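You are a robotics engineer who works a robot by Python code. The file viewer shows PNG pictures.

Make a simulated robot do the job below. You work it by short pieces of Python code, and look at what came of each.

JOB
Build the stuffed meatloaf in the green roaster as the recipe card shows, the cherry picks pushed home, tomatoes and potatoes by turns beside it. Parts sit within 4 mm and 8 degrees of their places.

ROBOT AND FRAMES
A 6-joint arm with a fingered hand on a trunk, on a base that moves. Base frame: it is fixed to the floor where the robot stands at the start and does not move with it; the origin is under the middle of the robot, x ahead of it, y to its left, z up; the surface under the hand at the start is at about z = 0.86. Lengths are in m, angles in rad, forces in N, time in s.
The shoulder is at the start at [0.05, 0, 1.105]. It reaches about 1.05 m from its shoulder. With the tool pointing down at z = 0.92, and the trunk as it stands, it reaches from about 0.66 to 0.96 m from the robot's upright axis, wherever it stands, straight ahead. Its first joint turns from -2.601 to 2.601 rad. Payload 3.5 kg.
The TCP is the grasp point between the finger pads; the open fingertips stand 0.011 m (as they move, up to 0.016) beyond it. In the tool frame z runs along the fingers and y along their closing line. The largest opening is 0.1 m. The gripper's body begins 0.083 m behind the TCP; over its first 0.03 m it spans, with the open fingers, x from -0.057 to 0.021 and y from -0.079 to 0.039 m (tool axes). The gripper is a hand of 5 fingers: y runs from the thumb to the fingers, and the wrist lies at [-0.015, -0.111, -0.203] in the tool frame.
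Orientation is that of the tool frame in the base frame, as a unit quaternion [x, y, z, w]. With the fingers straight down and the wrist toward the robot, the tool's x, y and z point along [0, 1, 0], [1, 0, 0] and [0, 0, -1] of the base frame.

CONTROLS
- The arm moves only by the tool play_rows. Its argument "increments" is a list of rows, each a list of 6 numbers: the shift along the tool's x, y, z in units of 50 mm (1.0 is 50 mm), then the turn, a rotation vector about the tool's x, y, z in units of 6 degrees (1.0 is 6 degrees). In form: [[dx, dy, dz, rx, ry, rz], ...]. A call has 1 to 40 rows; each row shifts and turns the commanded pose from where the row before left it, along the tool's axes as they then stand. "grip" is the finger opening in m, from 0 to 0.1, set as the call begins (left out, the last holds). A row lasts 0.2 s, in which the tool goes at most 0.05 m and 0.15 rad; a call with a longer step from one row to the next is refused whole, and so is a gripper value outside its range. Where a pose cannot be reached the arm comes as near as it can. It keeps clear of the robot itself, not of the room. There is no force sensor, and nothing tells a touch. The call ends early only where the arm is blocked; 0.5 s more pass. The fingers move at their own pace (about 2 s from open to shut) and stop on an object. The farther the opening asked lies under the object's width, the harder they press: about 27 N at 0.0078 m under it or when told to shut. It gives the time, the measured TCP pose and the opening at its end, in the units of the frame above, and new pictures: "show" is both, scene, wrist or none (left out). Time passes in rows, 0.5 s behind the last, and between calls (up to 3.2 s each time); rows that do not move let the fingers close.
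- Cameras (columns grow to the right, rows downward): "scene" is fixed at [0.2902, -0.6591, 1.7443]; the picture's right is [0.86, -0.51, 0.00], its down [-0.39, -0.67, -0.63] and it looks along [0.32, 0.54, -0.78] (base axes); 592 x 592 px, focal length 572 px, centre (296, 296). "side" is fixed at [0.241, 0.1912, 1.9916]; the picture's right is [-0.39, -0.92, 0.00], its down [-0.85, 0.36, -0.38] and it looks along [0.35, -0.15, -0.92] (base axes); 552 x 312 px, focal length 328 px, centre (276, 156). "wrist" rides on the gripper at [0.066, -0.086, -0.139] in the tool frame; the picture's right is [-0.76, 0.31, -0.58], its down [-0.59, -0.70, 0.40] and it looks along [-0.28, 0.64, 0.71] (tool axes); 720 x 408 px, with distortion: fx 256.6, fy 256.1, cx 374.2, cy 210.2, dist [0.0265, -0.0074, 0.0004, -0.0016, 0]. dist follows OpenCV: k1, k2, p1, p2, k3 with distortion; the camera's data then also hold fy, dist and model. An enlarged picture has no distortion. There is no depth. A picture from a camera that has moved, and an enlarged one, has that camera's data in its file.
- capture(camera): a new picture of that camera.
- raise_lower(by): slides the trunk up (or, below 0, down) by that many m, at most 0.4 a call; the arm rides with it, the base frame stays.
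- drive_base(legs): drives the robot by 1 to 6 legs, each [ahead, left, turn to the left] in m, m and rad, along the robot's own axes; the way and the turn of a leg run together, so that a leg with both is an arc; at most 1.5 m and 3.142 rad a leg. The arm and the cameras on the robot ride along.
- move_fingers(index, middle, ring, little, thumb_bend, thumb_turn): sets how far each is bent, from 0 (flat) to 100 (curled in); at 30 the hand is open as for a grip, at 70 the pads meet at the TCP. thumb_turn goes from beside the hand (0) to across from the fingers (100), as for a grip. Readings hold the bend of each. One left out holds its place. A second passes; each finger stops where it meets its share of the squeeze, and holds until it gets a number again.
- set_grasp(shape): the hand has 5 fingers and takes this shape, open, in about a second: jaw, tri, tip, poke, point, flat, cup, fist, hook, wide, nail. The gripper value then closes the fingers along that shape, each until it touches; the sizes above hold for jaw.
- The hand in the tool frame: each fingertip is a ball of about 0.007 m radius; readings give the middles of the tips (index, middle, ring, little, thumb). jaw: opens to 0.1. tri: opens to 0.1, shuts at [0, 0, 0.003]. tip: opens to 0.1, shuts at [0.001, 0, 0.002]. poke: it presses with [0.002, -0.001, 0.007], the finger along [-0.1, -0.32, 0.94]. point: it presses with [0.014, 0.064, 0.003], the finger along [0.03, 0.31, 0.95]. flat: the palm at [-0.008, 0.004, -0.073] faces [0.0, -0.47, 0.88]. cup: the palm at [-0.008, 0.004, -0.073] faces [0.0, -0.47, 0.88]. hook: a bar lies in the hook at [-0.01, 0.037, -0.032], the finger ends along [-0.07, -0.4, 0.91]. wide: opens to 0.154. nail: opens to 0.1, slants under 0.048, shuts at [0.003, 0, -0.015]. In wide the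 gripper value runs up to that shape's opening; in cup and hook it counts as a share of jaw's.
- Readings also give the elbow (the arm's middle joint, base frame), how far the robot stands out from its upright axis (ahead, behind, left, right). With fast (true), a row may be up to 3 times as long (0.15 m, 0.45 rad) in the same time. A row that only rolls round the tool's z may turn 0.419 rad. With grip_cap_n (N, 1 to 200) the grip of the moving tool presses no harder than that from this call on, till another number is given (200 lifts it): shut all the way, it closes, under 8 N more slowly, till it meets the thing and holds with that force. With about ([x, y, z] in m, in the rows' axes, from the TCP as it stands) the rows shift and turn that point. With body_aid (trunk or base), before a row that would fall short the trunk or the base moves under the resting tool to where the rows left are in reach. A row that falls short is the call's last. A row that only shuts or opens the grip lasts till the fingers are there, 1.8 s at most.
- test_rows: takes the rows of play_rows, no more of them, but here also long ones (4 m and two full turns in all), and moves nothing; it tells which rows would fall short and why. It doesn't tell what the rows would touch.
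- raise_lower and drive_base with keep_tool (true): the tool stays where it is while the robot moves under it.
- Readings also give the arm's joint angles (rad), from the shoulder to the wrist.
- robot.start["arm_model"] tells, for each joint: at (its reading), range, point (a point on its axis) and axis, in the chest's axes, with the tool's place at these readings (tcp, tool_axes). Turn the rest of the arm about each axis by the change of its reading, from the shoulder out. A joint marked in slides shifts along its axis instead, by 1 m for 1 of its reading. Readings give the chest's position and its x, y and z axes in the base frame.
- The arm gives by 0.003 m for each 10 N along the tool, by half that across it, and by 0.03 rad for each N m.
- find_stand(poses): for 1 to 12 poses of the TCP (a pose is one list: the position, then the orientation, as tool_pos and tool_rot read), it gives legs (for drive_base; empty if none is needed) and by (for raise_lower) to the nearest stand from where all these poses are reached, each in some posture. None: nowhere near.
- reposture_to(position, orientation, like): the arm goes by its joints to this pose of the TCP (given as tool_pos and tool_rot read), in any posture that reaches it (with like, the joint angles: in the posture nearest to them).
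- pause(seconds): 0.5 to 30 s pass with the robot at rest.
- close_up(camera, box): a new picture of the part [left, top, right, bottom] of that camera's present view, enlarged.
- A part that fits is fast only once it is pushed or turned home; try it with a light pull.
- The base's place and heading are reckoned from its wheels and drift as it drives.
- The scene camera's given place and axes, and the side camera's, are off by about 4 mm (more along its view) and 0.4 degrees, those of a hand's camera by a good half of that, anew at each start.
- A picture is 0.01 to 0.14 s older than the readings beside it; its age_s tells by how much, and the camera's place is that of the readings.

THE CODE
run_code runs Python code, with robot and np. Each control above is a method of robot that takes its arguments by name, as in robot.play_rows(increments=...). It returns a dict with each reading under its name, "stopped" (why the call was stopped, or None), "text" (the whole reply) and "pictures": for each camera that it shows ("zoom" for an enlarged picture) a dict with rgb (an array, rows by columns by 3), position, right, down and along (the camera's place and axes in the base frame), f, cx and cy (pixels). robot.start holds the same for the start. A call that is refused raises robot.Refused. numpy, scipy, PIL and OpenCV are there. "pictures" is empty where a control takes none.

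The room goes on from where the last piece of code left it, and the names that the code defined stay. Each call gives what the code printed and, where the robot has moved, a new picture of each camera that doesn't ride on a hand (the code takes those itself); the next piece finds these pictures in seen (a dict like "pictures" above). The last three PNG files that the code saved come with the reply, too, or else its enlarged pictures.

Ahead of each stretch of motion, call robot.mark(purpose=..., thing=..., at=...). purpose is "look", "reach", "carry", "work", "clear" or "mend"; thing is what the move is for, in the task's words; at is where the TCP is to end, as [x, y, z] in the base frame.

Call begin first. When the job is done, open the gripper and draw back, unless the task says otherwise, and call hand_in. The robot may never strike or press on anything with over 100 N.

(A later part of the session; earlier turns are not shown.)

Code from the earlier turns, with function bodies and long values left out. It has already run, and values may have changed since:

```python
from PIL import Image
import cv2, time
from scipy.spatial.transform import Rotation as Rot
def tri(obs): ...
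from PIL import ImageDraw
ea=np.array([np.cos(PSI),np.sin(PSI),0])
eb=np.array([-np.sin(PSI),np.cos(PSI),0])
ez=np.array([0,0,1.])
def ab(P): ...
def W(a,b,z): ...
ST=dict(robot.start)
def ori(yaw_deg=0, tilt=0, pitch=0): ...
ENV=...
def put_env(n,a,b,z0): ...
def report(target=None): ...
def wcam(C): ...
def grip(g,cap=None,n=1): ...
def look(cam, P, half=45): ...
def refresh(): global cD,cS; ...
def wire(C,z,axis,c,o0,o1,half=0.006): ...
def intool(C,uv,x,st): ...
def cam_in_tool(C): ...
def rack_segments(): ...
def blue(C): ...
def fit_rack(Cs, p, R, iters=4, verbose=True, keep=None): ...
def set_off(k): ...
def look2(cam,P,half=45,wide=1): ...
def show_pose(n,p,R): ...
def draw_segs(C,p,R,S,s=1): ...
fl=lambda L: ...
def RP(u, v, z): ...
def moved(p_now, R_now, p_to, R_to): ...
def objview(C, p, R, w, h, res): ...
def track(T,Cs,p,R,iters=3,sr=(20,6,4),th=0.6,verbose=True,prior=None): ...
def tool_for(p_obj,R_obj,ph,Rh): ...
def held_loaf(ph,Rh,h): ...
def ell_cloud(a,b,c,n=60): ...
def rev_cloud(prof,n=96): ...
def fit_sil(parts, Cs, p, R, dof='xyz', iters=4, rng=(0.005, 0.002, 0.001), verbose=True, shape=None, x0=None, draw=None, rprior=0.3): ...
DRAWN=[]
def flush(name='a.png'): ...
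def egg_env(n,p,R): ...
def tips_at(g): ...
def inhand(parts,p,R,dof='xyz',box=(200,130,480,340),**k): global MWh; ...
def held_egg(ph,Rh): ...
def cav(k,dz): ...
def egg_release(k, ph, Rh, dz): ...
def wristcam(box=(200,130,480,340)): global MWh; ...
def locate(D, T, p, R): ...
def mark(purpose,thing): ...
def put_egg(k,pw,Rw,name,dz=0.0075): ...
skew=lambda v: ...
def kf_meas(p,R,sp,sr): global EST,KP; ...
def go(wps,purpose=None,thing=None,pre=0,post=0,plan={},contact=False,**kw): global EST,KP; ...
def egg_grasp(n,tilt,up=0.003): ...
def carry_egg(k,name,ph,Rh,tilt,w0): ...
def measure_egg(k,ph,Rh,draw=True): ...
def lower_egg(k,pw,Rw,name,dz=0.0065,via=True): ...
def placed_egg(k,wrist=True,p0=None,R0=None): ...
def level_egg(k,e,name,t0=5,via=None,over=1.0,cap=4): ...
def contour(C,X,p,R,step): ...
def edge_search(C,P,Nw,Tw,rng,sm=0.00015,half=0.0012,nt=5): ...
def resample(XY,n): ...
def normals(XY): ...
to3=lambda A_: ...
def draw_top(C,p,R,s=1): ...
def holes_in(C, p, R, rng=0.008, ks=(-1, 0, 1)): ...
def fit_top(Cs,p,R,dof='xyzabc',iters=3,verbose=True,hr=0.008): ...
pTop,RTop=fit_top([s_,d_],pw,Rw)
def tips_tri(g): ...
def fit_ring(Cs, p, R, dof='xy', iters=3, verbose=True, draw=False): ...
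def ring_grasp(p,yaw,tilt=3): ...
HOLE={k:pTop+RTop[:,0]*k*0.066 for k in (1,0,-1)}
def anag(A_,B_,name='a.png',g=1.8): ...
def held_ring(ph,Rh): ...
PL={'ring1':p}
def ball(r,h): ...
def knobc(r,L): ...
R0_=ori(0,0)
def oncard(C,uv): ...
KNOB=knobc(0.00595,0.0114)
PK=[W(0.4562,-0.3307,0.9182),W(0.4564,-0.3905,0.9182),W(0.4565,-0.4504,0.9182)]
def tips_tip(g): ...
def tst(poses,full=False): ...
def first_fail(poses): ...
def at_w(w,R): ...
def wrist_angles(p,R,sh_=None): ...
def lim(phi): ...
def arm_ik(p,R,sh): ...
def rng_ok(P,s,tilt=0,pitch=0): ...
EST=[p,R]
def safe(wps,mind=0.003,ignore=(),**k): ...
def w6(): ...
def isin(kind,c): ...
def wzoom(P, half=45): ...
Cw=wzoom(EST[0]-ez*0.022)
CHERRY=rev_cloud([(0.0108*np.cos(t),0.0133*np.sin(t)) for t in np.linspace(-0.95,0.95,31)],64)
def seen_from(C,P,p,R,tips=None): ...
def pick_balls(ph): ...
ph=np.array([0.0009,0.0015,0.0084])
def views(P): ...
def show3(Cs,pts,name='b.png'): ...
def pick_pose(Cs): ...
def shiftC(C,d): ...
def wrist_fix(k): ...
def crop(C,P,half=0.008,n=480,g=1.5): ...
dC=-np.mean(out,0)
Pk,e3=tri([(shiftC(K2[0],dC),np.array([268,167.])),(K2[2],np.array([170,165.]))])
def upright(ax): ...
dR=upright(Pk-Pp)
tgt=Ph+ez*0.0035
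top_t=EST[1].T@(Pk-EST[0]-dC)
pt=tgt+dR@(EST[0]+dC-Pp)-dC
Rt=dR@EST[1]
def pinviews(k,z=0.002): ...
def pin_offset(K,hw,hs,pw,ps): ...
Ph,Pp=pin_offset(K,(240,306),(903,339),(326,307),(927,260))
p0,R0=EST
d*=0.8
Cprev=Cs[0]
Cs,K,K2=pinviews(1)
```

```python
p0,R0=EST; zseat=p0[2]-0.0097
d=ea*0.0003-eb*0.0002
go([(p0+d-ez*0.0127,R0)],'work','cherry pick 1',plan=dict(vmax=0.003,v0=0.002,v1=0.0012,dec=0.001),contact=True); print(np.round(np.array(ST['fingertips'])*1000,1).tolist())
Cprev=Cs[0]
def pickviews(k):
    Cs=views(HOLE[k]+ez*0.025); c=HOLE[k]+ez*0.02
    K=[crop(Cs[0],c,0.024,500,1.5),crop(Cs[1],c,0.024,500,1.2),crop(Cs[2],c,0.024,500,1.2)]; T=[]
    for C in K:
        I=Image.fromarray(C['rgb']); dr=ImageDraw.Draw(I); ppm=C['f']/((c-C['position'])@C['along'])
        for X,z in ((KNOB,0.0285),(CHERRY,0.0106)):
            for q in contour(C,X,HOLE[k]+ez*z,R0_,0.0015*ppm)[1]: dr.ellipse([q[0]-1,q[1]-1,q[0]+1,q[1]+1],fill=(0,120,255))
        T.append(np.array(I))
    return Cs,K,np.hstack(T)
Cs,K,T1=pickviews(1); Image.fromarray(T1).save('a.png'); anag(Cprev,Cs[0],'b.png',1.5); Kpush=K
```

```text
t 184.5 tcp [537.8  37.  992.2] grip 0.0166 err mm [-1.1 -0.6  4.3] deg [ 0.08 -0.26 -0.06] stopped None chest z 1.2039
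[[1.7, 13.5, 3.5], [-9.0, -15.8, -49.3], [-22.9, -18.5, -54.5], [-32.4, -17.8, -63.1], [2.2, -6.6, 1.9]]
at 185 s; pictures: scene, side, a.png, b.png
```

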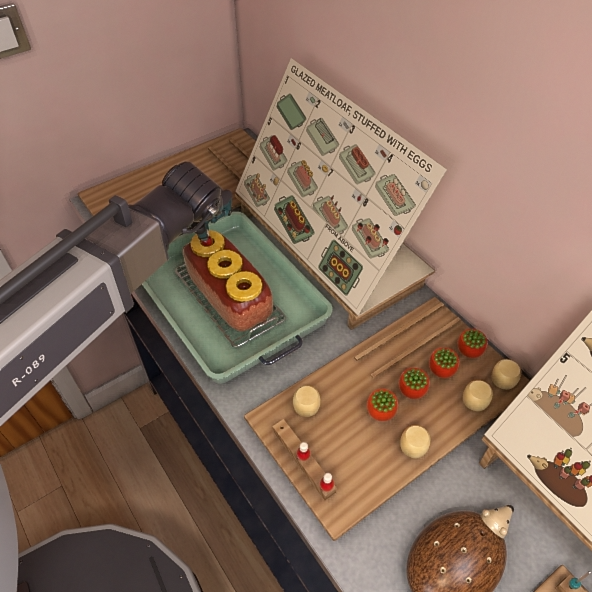

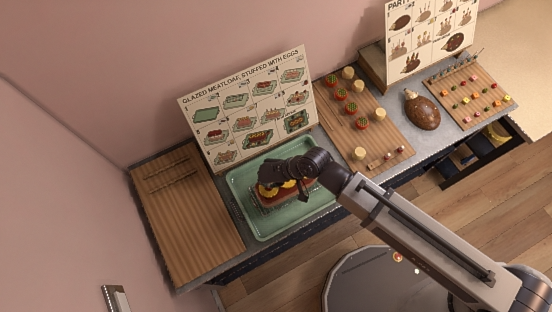

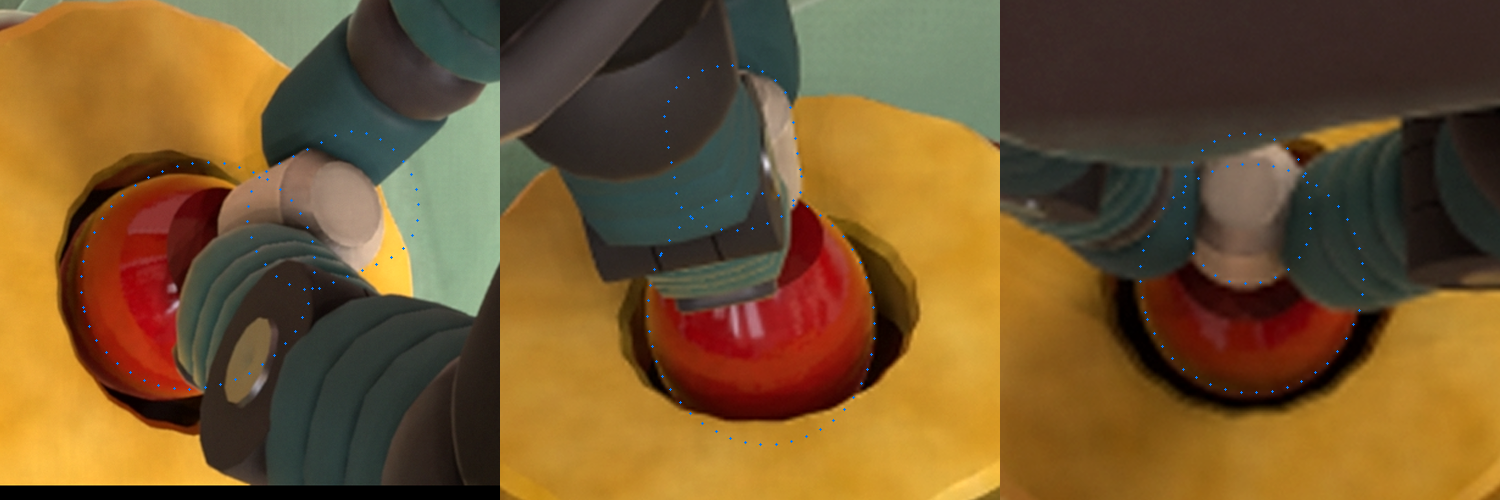

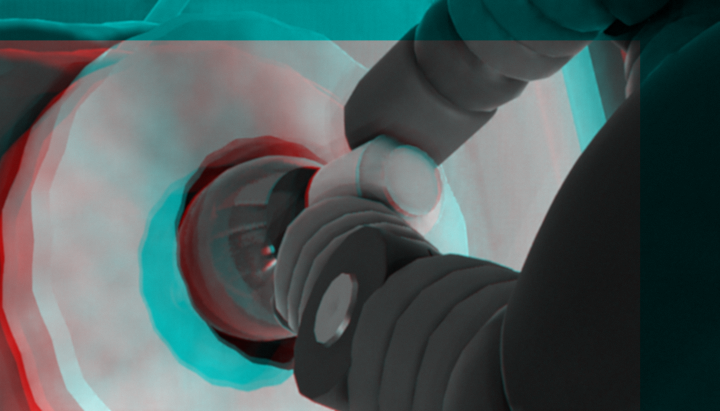

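```python
p0,R0=EST
def ringpos(n,dof='xyz'):
    p1,_=fit_ring([look('scene',PL[n],30),look('side',PL[n],20)],PL[n],RTop,dof,verbose=False); return (ab(p1)*1000).round(1)
print('rings under the push',[ringpos(n) for n in ('ring1','ring2','ring3')])
go([(p0+ez*0.0065,R0)],'work','cherry pick 1',plan=dict(vmax=0.002,v0=0.002,v1=0.001,dec=0.001),contact=True,grip=0.0,grip_cap_n=2); print(np.round(np.array(ST['fingertips'])*1000,1).tolist())
Cprev=Cs[0]; Cs,K,T2=pickviews(1); Image.fromarray(np.vstack([T1,T2])).save('a.png')
def anag2(Ka,Kb,name):
    g=lambda K:np.hstack([cv2.cvtColor(k['rgb'],cv2.COLOR_RGB2GRAY) for k in K]); a,b=g(Ka),g(Kb)
    Image.fromarray(np.clip(np.dstack([a,b,b])*1.4,0,255).astype(np.uint8)).save(name)
anag2(Kpush[1:],K[1:],'b.png')
print('rings under the pull',[ringpos(n) for n in ('ring1','ring2','ring3')])
```

```text
rings under the push [array([540. ,  40.3, 965.7]), array([539.2, -25.8, 965.9]), array([539. , -93.1, 966.9])]
t 185.8 tcp [539.1  36.6 994. ] grip 0.0110 err mm [ 0.1 -1.  -0.4] deg [ 0.01 -0.11  0.19] stopped None chest z 1.2037
[[1.6, 14.8, 2.6], [-7.7, -13.8, -41.3], [-23.1, -18.6, -47.7], [-32.2, -17.3, -55.7], [2.8, -9.1, 1.7]]
rings under the pull [array([540.3,  40.2, 965.7]), array([539.4, -25.9, 966. ]), array([539. , -93.2, 967. ])]
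at 186 s; pictures: scene, side, a.png, b.png
```

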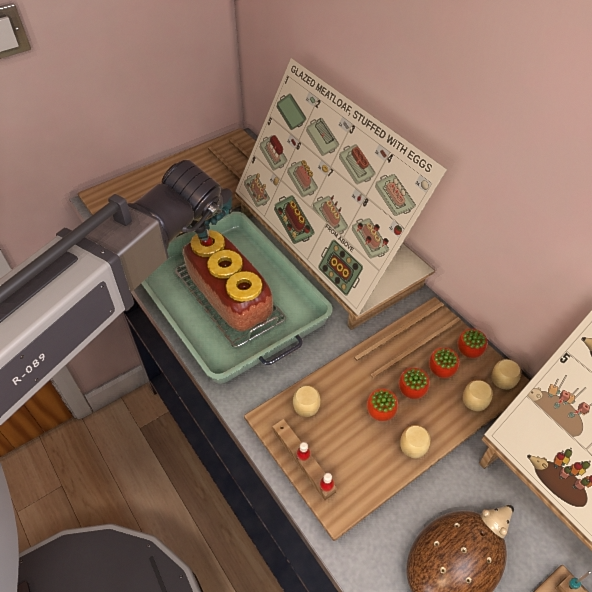

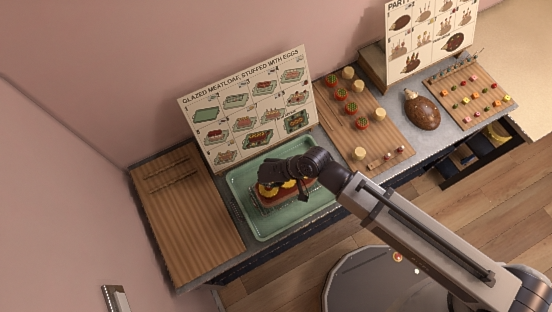

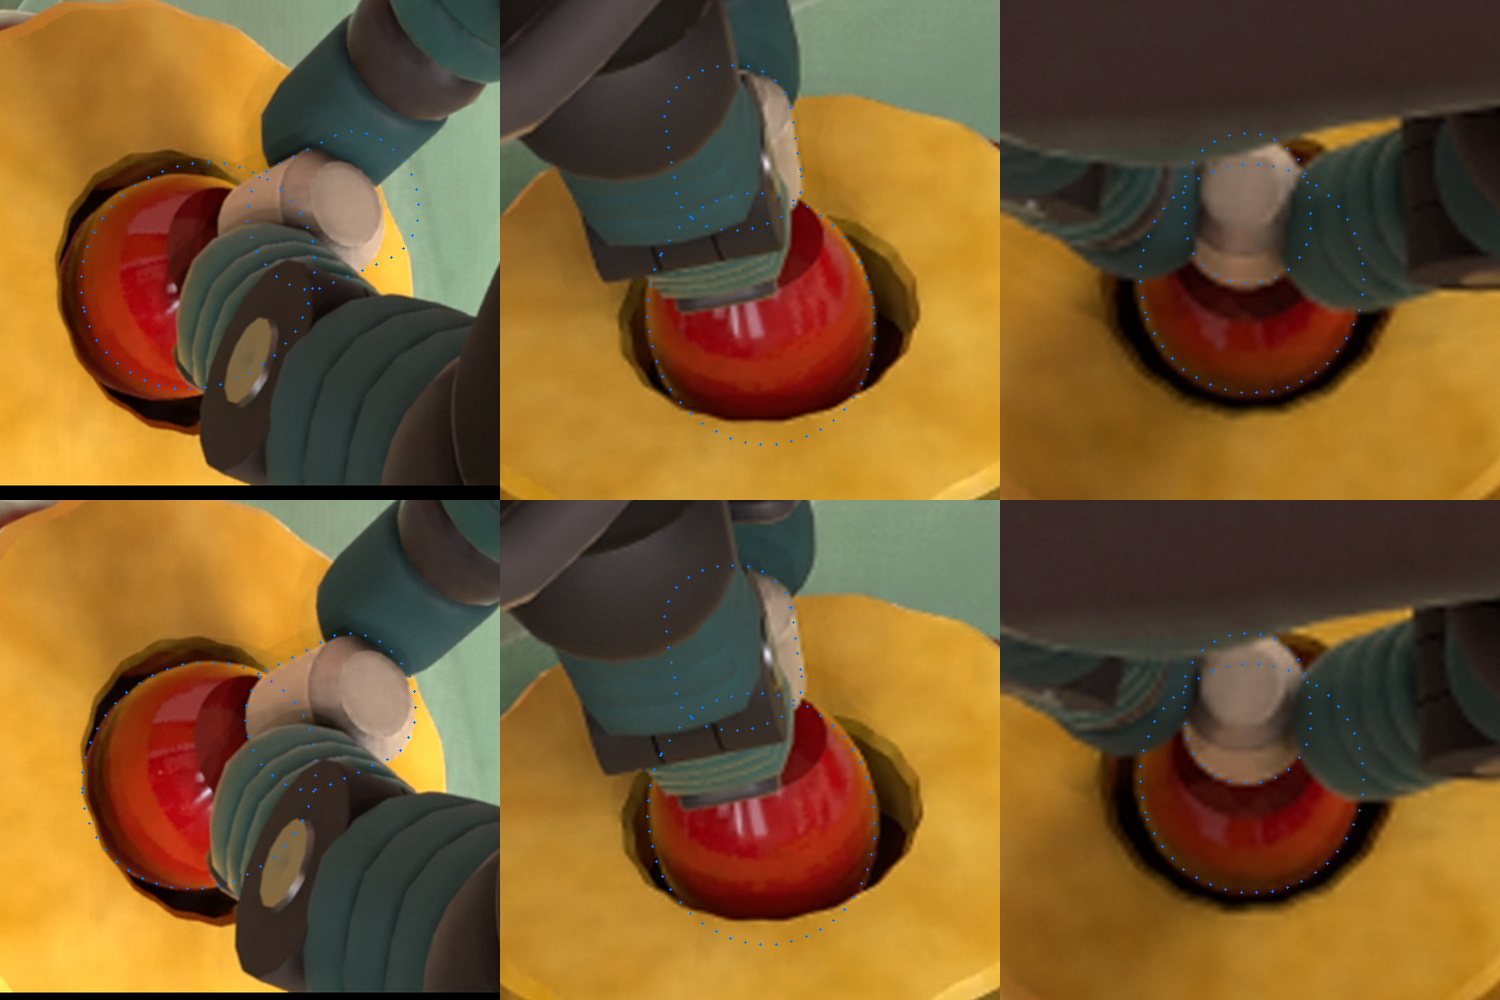

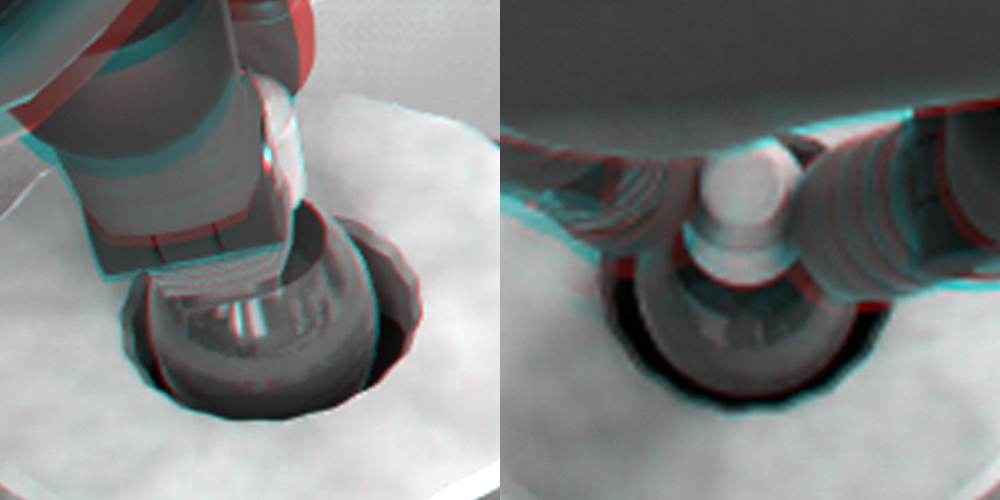

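```python
p0,R0=EST; K1=K
go([(p0+ez*0.003,R0)],'work','cherry pick 1',plan=dict(vmax=0.002,v0=0.002,v1=0.001,dec=0.001),contact=True); print(np.round(np.array(ST['fingertips'])*1000,1).tolist())
Cs,K,T3=pickviews(1); Image.fromarray(np.vstack([T2,T3])).save('a.png'); anag2(K1[1:],K[1:],'b.png')
print('rings under the pull',[ringpos(n) for n in ('ring1','ring2')])
```

```text
t 186.7 tcp [539.6  38.6 999.4] grip 0.0106 err mm [0.6 1.  2. ] deg [ 0.01 -0.11  0.19] stopped None chest z 1.2038
[[1.6, 14.8, 2.6], [-8.3, -13.8, -39.0], [-23.0, -17.7, -47.2], [-32.5, -16.0, -53.8], [1.1, -8.4, 2.3]]
rings under the pull [array([540.3,  40.2, 965.8]), array([539.4, -25.9, 966.1])]
at 187 s; pictures: scene, side, a.png, b.png
```

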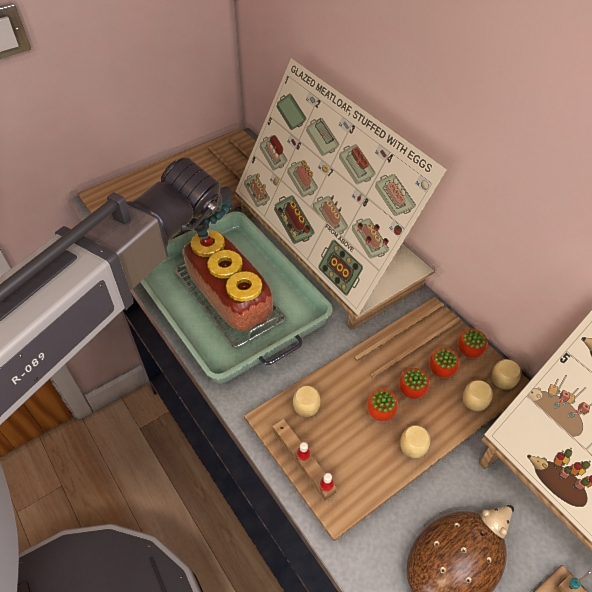

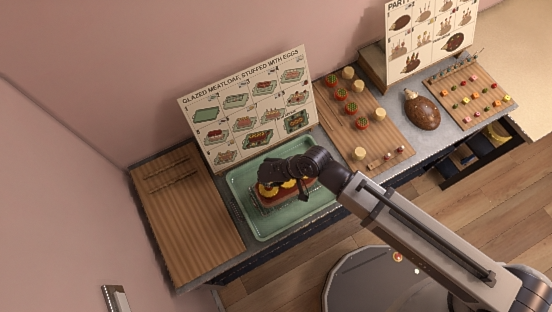

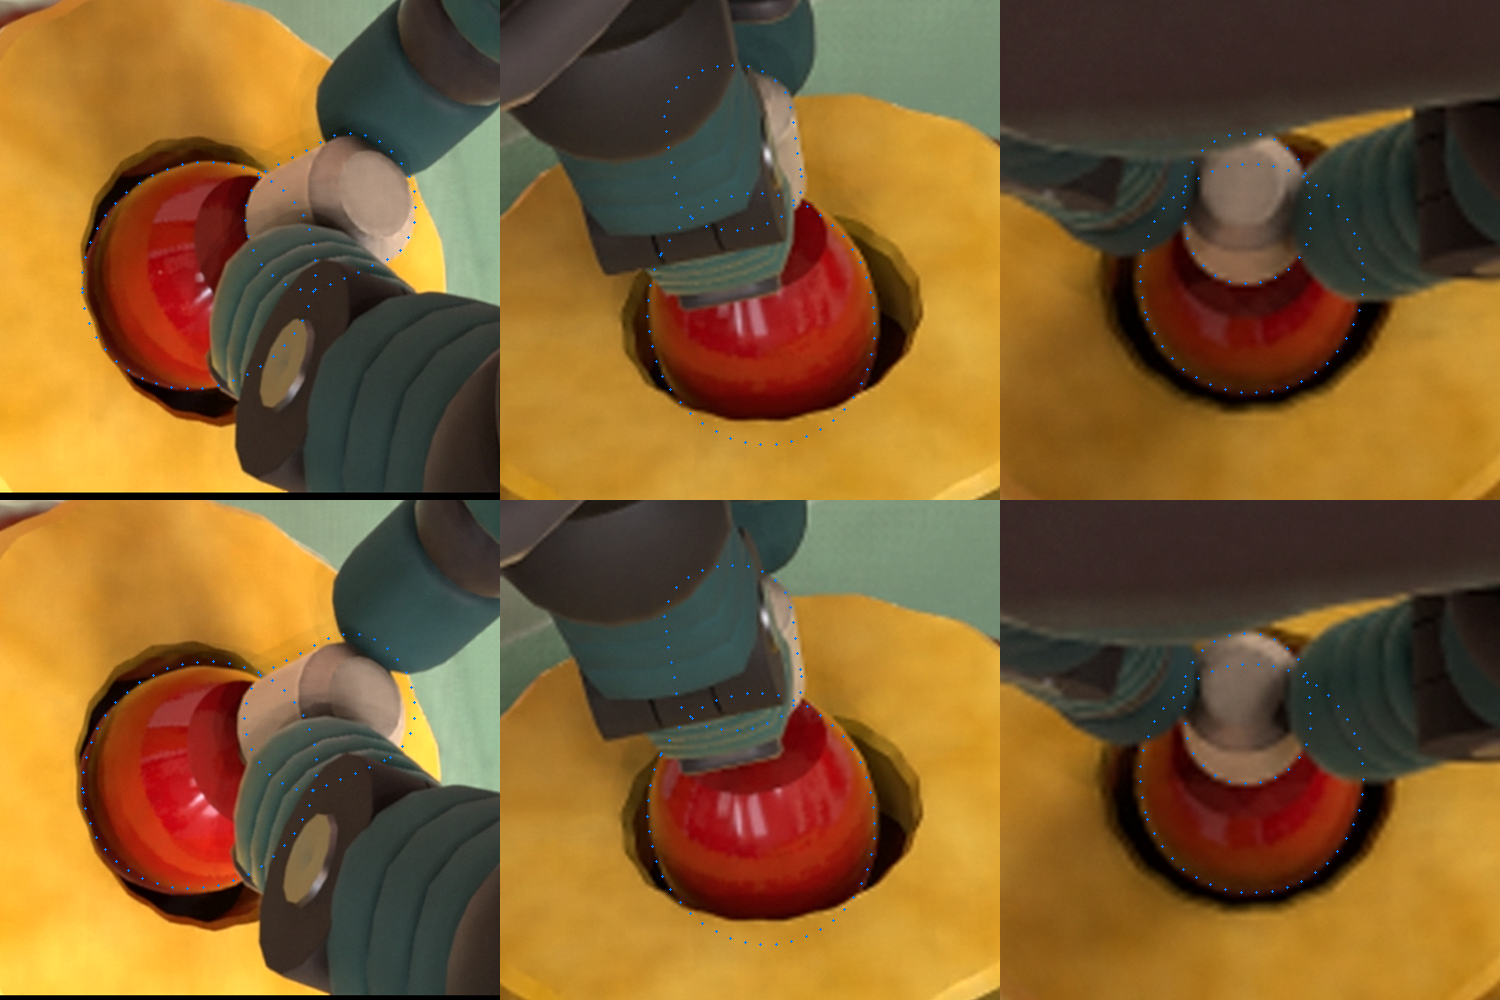

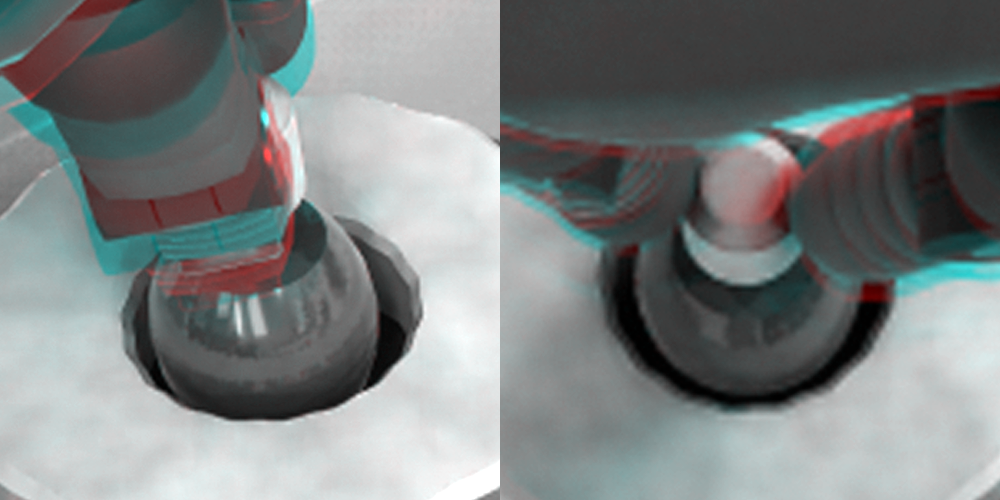

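```python
p0,R0=EST
a_,b_,_=ab(HOLE[1]); put_env('pick1',a_,b_,0.9558)
go([(p0+ez*0.022,R0)],'clear','cherry pick 1',plan=dict(v0=0.002,acc=0.004,v1=0.008,vmax=0.015),grip=0.026,grip_cap_n=12)
Rk=ori(72,0)
wps=[(W(0.538,-0.02,1.032),ori(55,0),0.04),(W(0.535,-0.19,1.03),ori(56,0),0.1),(W(0.475,-0.36,1.0),ori(70,0),0.05),(PK[1]+ez*0.055,Rk,0.03),(PK[1]+ez*0.024,Rk)]
pl=dict(v0=0.01)
safe(wps,0.004,plan=pl,show=4)
go(wps,'reach','cherry pick 2',plan=pl); report(tuple(EST)); print(np.round(np.array(ST['fingertips'])*1000,1).tolist())
Dw=wzoom(PK[1])
pk,_=fit_sil([(KNOB,'knob')],[Dw],PK[1],R0_,'xy',draw=True,rng=(0.004,0.002,0.001)); print('knob by wrist',(ab(pk)*1000).round(1),(ab(PK[1])*1000).round(1))
Cs=[look('scene',HOLE[1]+ez*0.02,24),look('side',HOLE[1]+ez*0.02,18)]
q,_=fit_sil([(KNOB,'knob')],Cs,HOLE[1]+ez*0.0285,R0_,'xyz',draw=True,rng=(0.002,0.001,0.0007)); print('pick 1 knob',(ab(q)*1000).round(1),(ab(HOLE[1]+ez*0.0285)*1000).round(1)); PL['pick1']=q
print('rings',[ringpos(n) for n in ('ring1','ring2','ring3')])
flush('c.png')
```

```text
t 187.8 tcp [ 539.8   38.1 1020.4] grip 0.0267 err mm [0.9 0.5 1. ] deg [ 0.01 -0.11  0.19] stopped None chest z 1.2037
rows 14 reach 0.499..0.543 j5 1.96 | pick2-index 6.6@14; pick1-index 15.5@0; pick3-thumb 23.6@14; holder-index 42.5@14
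t 191.7 tcp [ 454.7 -390.7  941.5] grip 0.0258 err mm [-1.7 -0.2 -0.7] deg [0.   0.   0.09] stopped None chest z 1.2028
t 191.7 tcp [ 454.7 -390.7  941.5] grip 0.0258 err mm [-1.  -0.2 -0.4] deg [-0.02 -0.    0.13] stopped None chest z 1.2028
[[0.3, 20.7, 3.9], [-9.0, -11.6, -31.1], [-23.4, -17.4, -41.0], [-33.7, -15.8, -48.8], [-0.4, -21.2, 2.3]]
n [40] med 0.00  knob by wrist [ 457.4 -391.6  918.2] [ 456.4 -390.5  918.2]
n [40, 24] med 0.04  pick 1 knob [539.7  40.3 983.8] [539.4  40.3 984.3]
rings [array([540.3,  40.1, 965.8]), array([539.5, -25.6, 965.6]), array([539.5, -92.1, 965.5])]
at 192 s; pictures: scene, side, c.png
```

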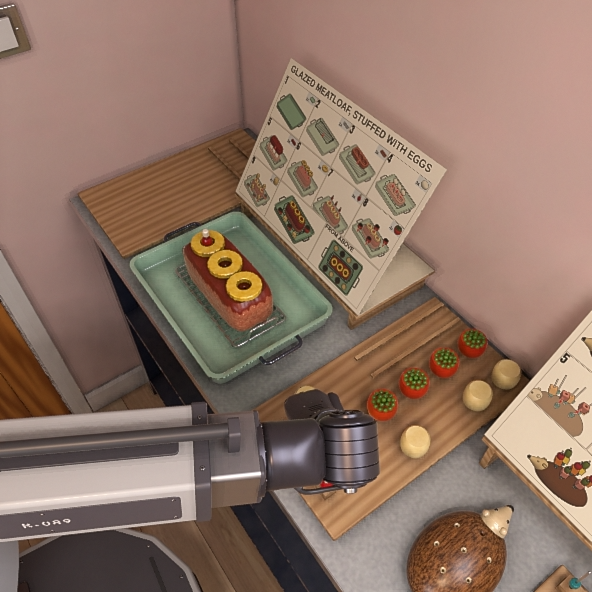

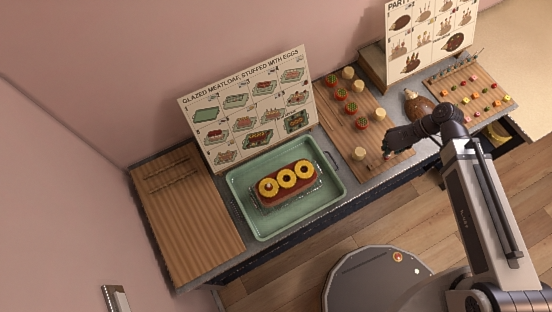

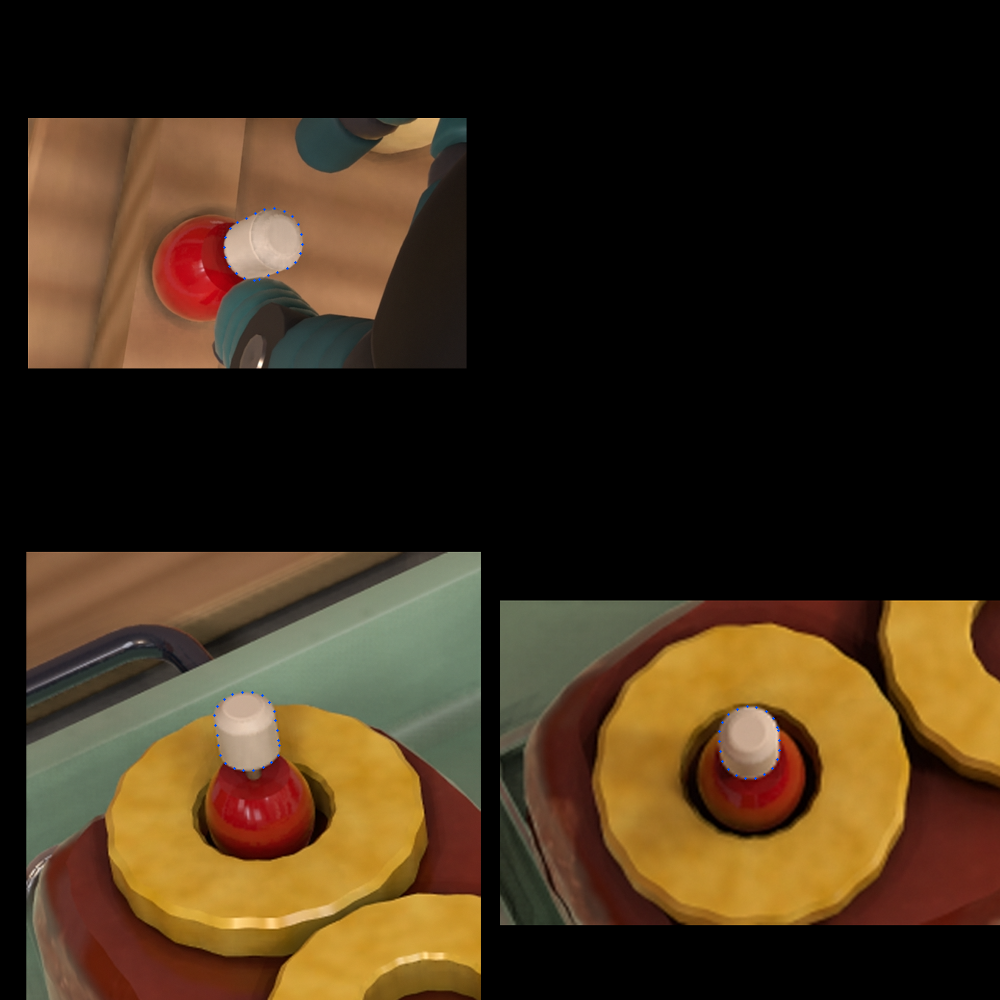

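```python
def take_pick(i,pk,Rk,name):
    global ph,Cw
    pg=pk+ez*0.0081-Rk[:,0]*0.0006-Rk[:,1]*0.0003
    go([(pg+ez*0.008,Rk,0.004),(pg,Rk)],'reach',name,plan=dict(vmax=0.008,v0=0.004,v1=0.0012,dec=0.002)); report(tuple(EST))
    pk,_=fit_sil([(KNOB,'knob')],[wzoom(pk)],pk,R0_,'xy',draw=True,rng=(0.003,0.0015,0.001)); t=EST[1].T@(pk-EST[0]); print('knob in tool',(t*1000).round(1))
    if abs(t[0]-0.0006)>0.0011 or abs(t[1])>0.003: flush('c.png'); return False
    grip(0.0,12); C1=wzoom(pk)
    pk,_=fit_sil([(KNOB,'knob')],[C1],pk,R0_,'xy',draw=True,rng=(0.003,0.0015,0.001)); ph=EST[1].T@(pk-EST[0]); print('knob in tool',(ph*1000).round(1))
    p0,R0=EST; ENV.pop('pick%d'%(i+1))
    go([(p0+ez*0.026,R0)],'carry',name,plan=dict(vmax=0.010,v0=0.002,v1=0.006,acc=0.002)); print(np.round(np.array(ST['fingertips'])*1000,1).tolist())
    Cw=wzoom(EST[0]+EST[1]@ph)
    pk,_=fit_sil([(KNOB,'knob')],[Cw],EST[0]+EST[1]@ph,R0_,'xy',rng=(0.002,0.001,0.0007)); ph=EST[1].T@(pk-EST[0]); print('knob in tool',(ph*1000).round(1))
    pc,_=fit_sil([(CHERRY,'cherry')],[Cw],pk-ez*0.0179,R0_,'xy',draw=True,rng=(0.002,0.001,0.0007)); print('cherry in tool',(EST[1].T@(pc-EST[0])*1000).round(1))
    DRAWN[:]=[np.hstack(DRAWN)]; flush('c.png'); return True
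take_pick(1,pk,Rk,'cherry pick 2')
```

```text
t 192.8 tcp [ 458.7 -392.2  926.9] grip 0.0258 err mm [ 0.8 -0.2  0.6] deg [0.   0.   0.09] stopped None chest z 1.2028
t 192.8 tcp [ 458.7 -392.2  926.9] grip 0.0258 err mm [ 0.6 -0.1  0.4] deg [0.01 0.   0.07] stopped None chest z 1.2028
n [40] med 0.01  knob in tool [ 1.6 -0.5  8.3]
t 194.5 tcp [ 458.8 -392.2  927. ] grip 0.0070 err mm [ 0.7 -0.1  0.5] deg [0.01 0.   0.07] stopped None chest z 1.2028
  tips [[2.6, 11.2, 3.4], [-9.0, -15.2, -37.8], [-23.5, -18.2, -46.2], [-31.3, -17.6, -54.5], [0.5, -9.7, 1.9]] [67.0, 95.0, 97.0, 100.0, 67.0, 100.0]
n [18] med 0.01  knob in tool [ 1.9 -0.9  8.3]
t 195.8 tcp [ 459.1 -392.5  952.6] grip 0.0065 err mm [ 1.  -0.4  0.1] deg [-0.12 -0.09  0.07] stopped None chest z 1.2028
[[2.6, 11.2, 3.4], [-8.0, -15.3, -48.9], [-22.8, -18.7, -55.5], [-31.6, -17.3, -62.9], [0.5, -9.7, 1.9]]
n [19] med 0.01  knob in tool [ 2.1 -0.9  8.3]
n [33] med 0.07  cherry in tool [ 2.  -0.7 26.2]
at 196 s; pictures: scene, side, c.png
```

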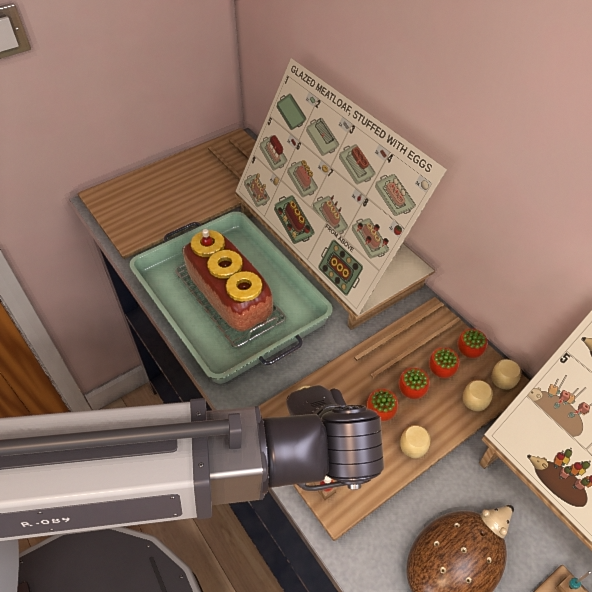

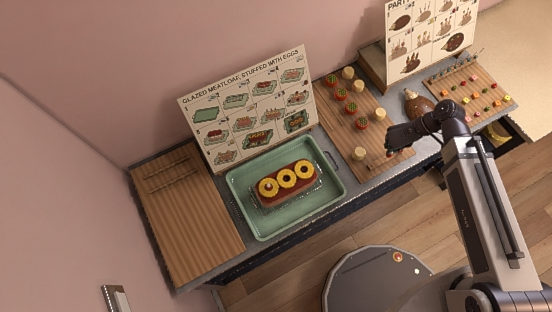

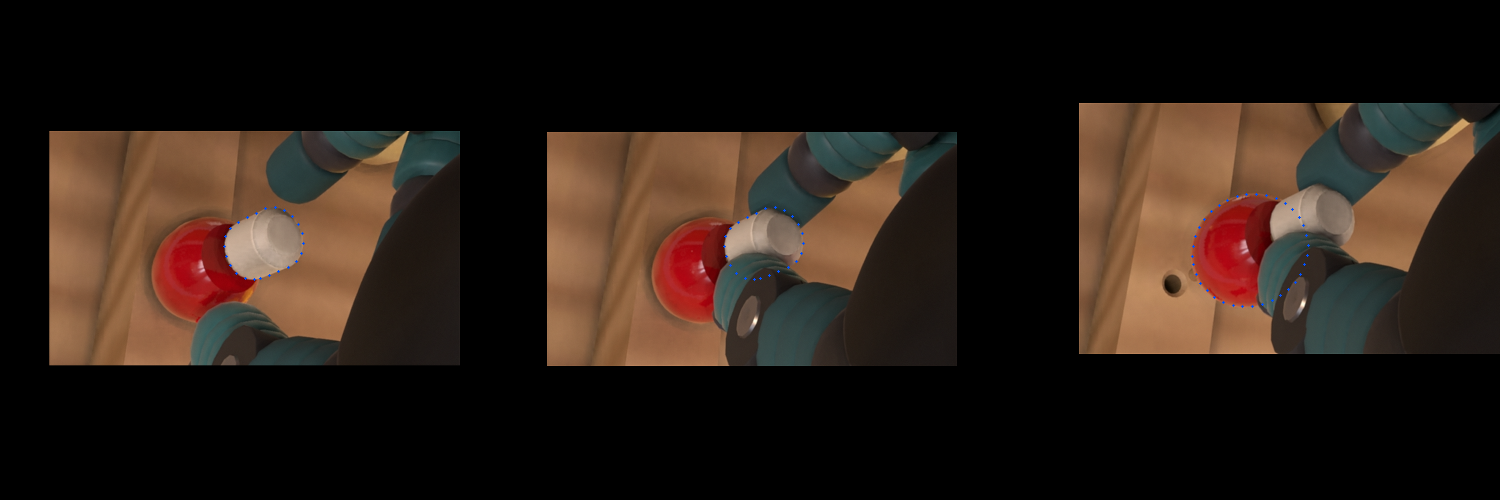

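```python
def carry_pick(k,name,first):
    global dC,top_t,Cs,K,K2
    Rp=ori(55,0); pt=HOLE[k]+ez*(0.0416+0.0065)-Rp@ph; qt=ab(pt)
    wps=first+[(W(qt[0],qt[1]-0.006,1.042),Rp,0.03),(pt,Rp)]
    pl=dict(v0=0.006,vmax=0.04,dec=0.007,v1=0.002)
    safe(wps,0.003,plan=pl,extra=pick_balls(ph),show=6,ignore=('ring%d'%(2-k),))
    go(wps,'carry',name,plan=pl); report(tuple(EST)); print(np.round(np.array(ST['fingertips'])*1000,1).tolist())
    for n in ('ring1','ring2','ring3'): pass
    Dw,out=wrist_fix(k); dC=-np.mean(out,0); top_t=ph-[0,0,0.0114]
    Cs,K,K2=pinviews(k,0.003)
PL['ring1']=W(0.5403,0.0401,0.9658); PL['ring2']=W(0.5395,-0.0256,0.9656); PL['ring3']=W(0.5395,-0.0921,0.9655)
carry_pick(0,'cherry pick 2',[(W(0.468,-0.375,1.0),ori(70,0),0.04),(W(0.535,-0.20,1.042),ori(57,0),0.1)])
```

```text
rows 15 reach 0.501..0.532 j5 1.97 | ring2-held -5.4@15; top-held 4.6@15; holder-held 11.7@0; ring3-held 23.4@11; boardR-held 27.9@0; ring1-held 28.4@15
t 200.0 tcp [ 542.6  -25.6 1012.2] grip 0.0064 err mm [ 0.4  0.6 -0. ] deg [ 0.03 -0.25  0.4 ] stopped None chest z 1.2049
t 200.0 tcp [ 542.6  -25.6 1012.2] grip 0.0064 err mm [ 0.3  0.4 -0. ] deg [ 0.03 -0.24  0.39] stopped None chest z 1.2049
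[[2.6, 11.2, 3.4], [-8.0, -15.3, -48.9], [-22.8, -18.7, -55.5], [-31.6, -17.3, -62.9], [1.8, -9.8, 2.4]]
n [78] med 0.16 ring1 [ 0.11 -1.17 -0.53]
n [71] med 0.15 ring2 [-0.56 -0.97 -0.06]
n [65] med 0.12 ring3 [-0.65 -0.62 -0.78]
at 200 s; pictures: scene, side, a.png
```

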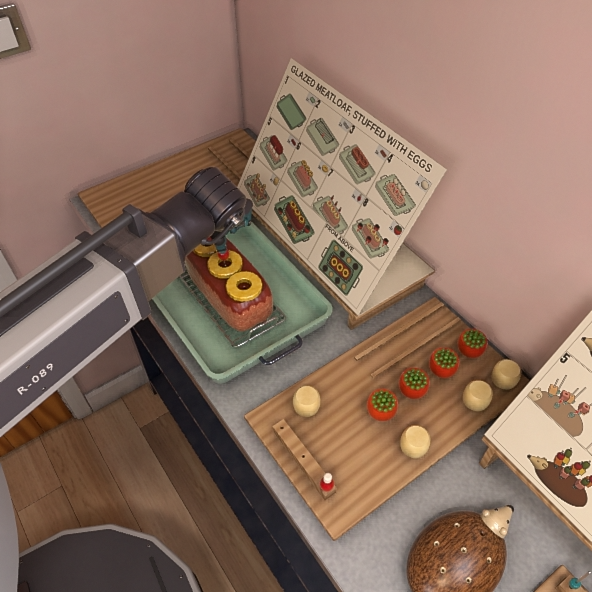

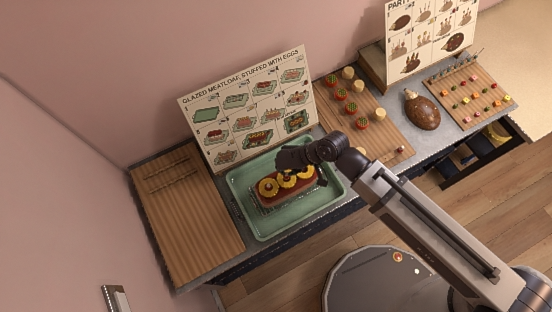

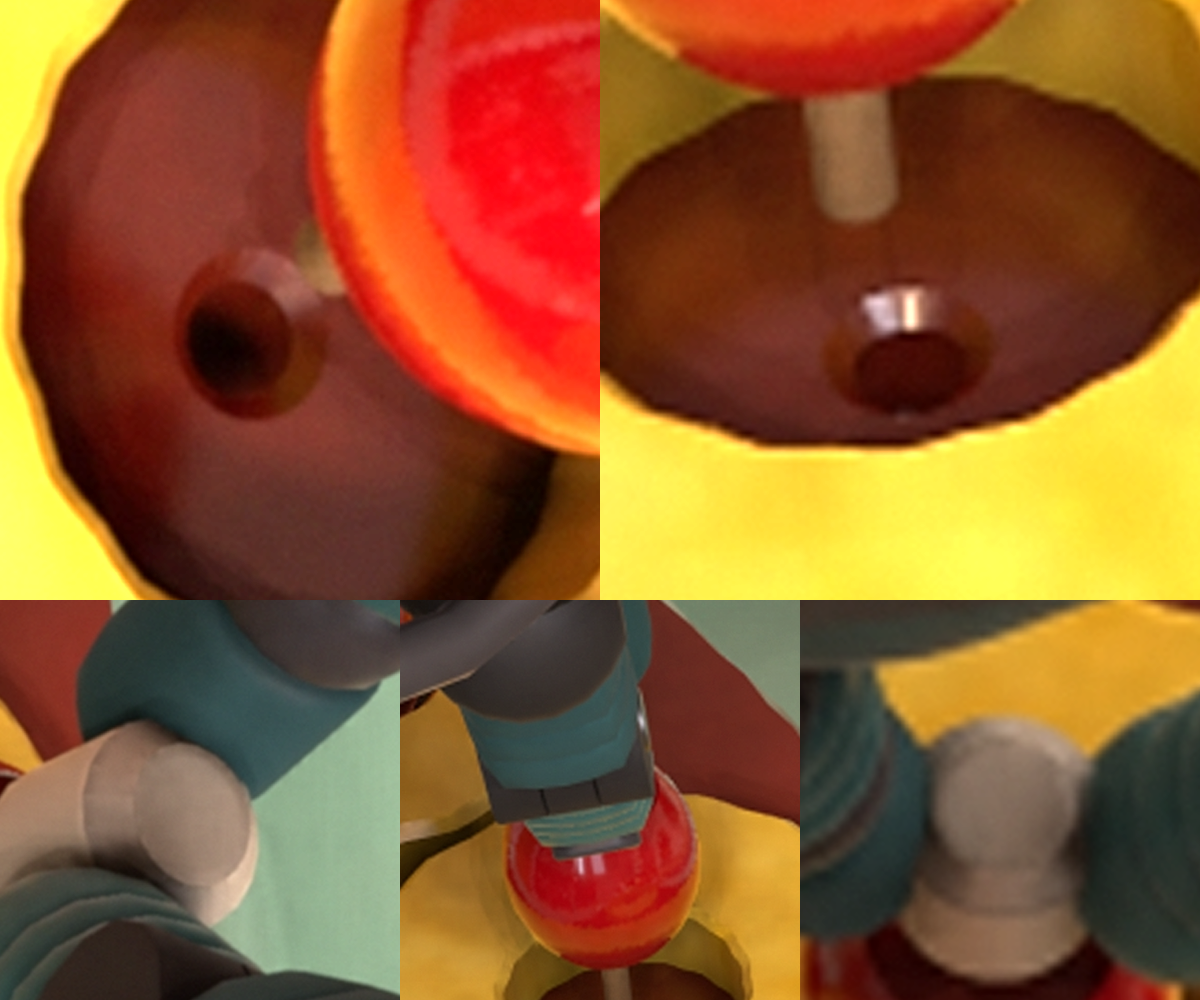

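```python
Ph,Pp=pin_offset(K,(252,333),(908,348),(333,255),(857,192))
Pk,e3=tri([(shiftC(K2[0],dC),np.array([192,214.])),(K2[2],np.array([202,202.]))]); print('axis',(ab(Pk-Pp)*1000).round(2),e3)
def enter(k,name,gain=0.9):
    global Cs,K,K2
    p0,R0=EST; d=Ph-Pp; h=-d[2]; d[2]=0; d*=gain
    assert np.linalg.norm(d)<0.004 and np.linalg.norm((Pk-Pp)[:2])<0.002
    go([(p0+d-ez*(h-0.003),R0,0.001),(p0+d-ez*(h+0.004),R0)],'work',name,plan=dict(vmax=0.0025,v0=0.002,v1=0.0015,dec=0.002),contact=True); print(np.round(np.array(ST['fingertips'])*1000,1).tolist())
    Cprev=Cs[0]; Cs,K,K2=pinviews(k); anag(Cprev,Cs[0],'b.png',1.5)
enter(0,'cherry pick 2')
```

```text
hole [540.21 -25.2  955.6 ] pin [539.69 -23.93 963.32] pin - hole [-0.53  1.27  7.73] [0.04 0.03]
axis [ 0.37 -0.52 53.01] [6.148461545680874e-05, 6.148461545674546e-05]
t 201.3 tcp [ 543.   -28.1 1001.9] grip 0.0064 err mm [ 0.2 -1.   1.4] deg [ 0.03 -0.24  0.39] stopped None chest z 1.2049
[[2.6, 11.2, 3.4], [-8.0, -15.3, -48.9], [-22.8, -18.7, -55.5], [-31.6, -17.3, -62.9], [1.8, -9.8, 2.4]]
at 201 s; pictures: scene, side, a.png, b.png
```

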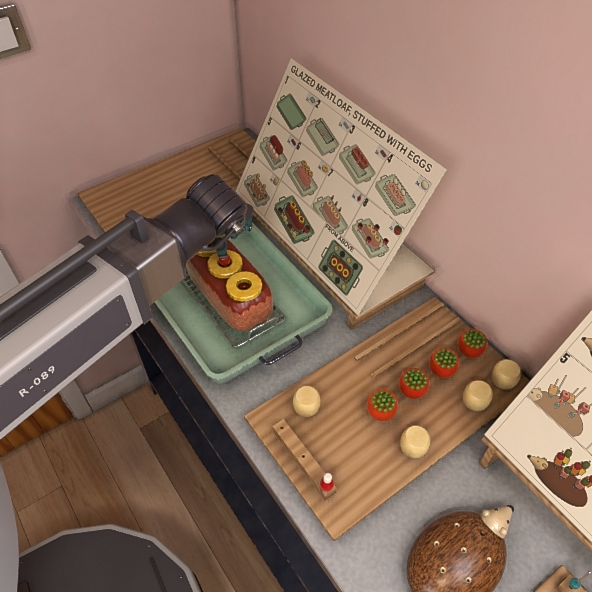

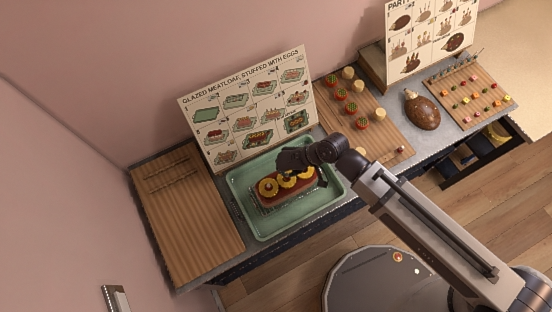

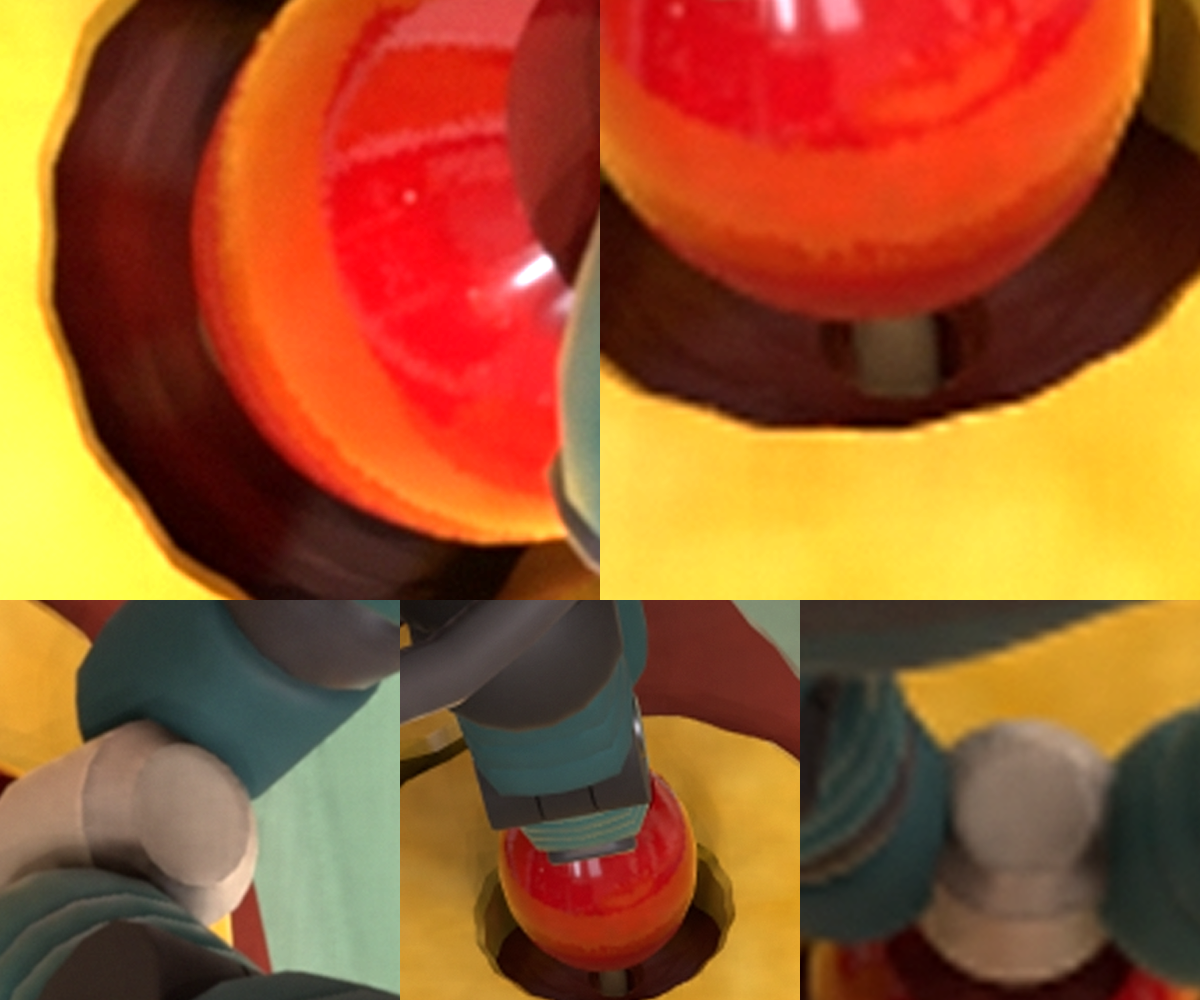

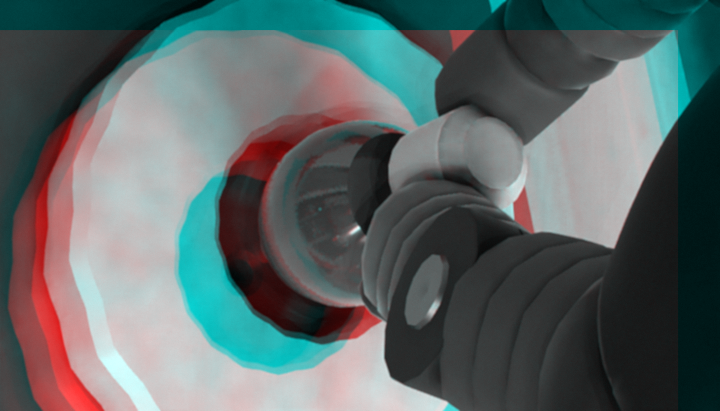

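```python
def push_pull(k,name,d=np.zeros(3)):
    p0,R0=EST
    go([(p0+d-ez*0.0128,R0)],'work',name,plan=dict(vmax=0.003,v0=0.002,v1=0.0012,dec=0.001),contact=True); print(np.round(np.array(ST['fingertips'])*1000,1).tolist())
    Cs,Ka,T1=pickviews(k); p0,R0=EST
    go([(p0+ez*0.009,R0)],'work',name,plan=dict(vmax=0.002,v0=0.002,v1=0.001,dec=0.001),contact=True,grip=0.0,grip_cap_n=2); print(np.round(np.array(ST['fingertips'])*1000,1).tolist())
    Cs,Kb,T2=pickviews(k); Image.fromarray(np.vstack([T1,T2])).save('a.png'); anag2(Ka[1:],Kb[1:],'b.png')
push_pull(0,'cherry pick 2')
```

```text
t 202.5 tcp [542.2 -26.  990.3] grip 0.0065 err mm [-0.6  1.1  2.6] deg [ 0.1  -0.39  0.39] stopped None chest z 1.2051
[[2.6, 11.2, 3.4], [-8.0, -15.3, -48.9], [-22.8, -18.7, -55.5], [-31.6, -17.3, -62.9], [1.6, -9.2, 1.6]]
t 204.0 tcp [542.7 -27.9 997.5] grip 0.0084 err mm [-0.1 -0.8  0.8] deg [ 0.03 -0.24  0.39] stopped None chest z 1.205
[[0.6, 11.9, 3.0], [-7.7, -14.2, -39.6], [-23.0, -19.2, -48.3], [-32.6, -17.8, -55.5], [0.5, -10.3, 2.8]]
at 204 s; pictures: scene, side, a.png, b.png
```

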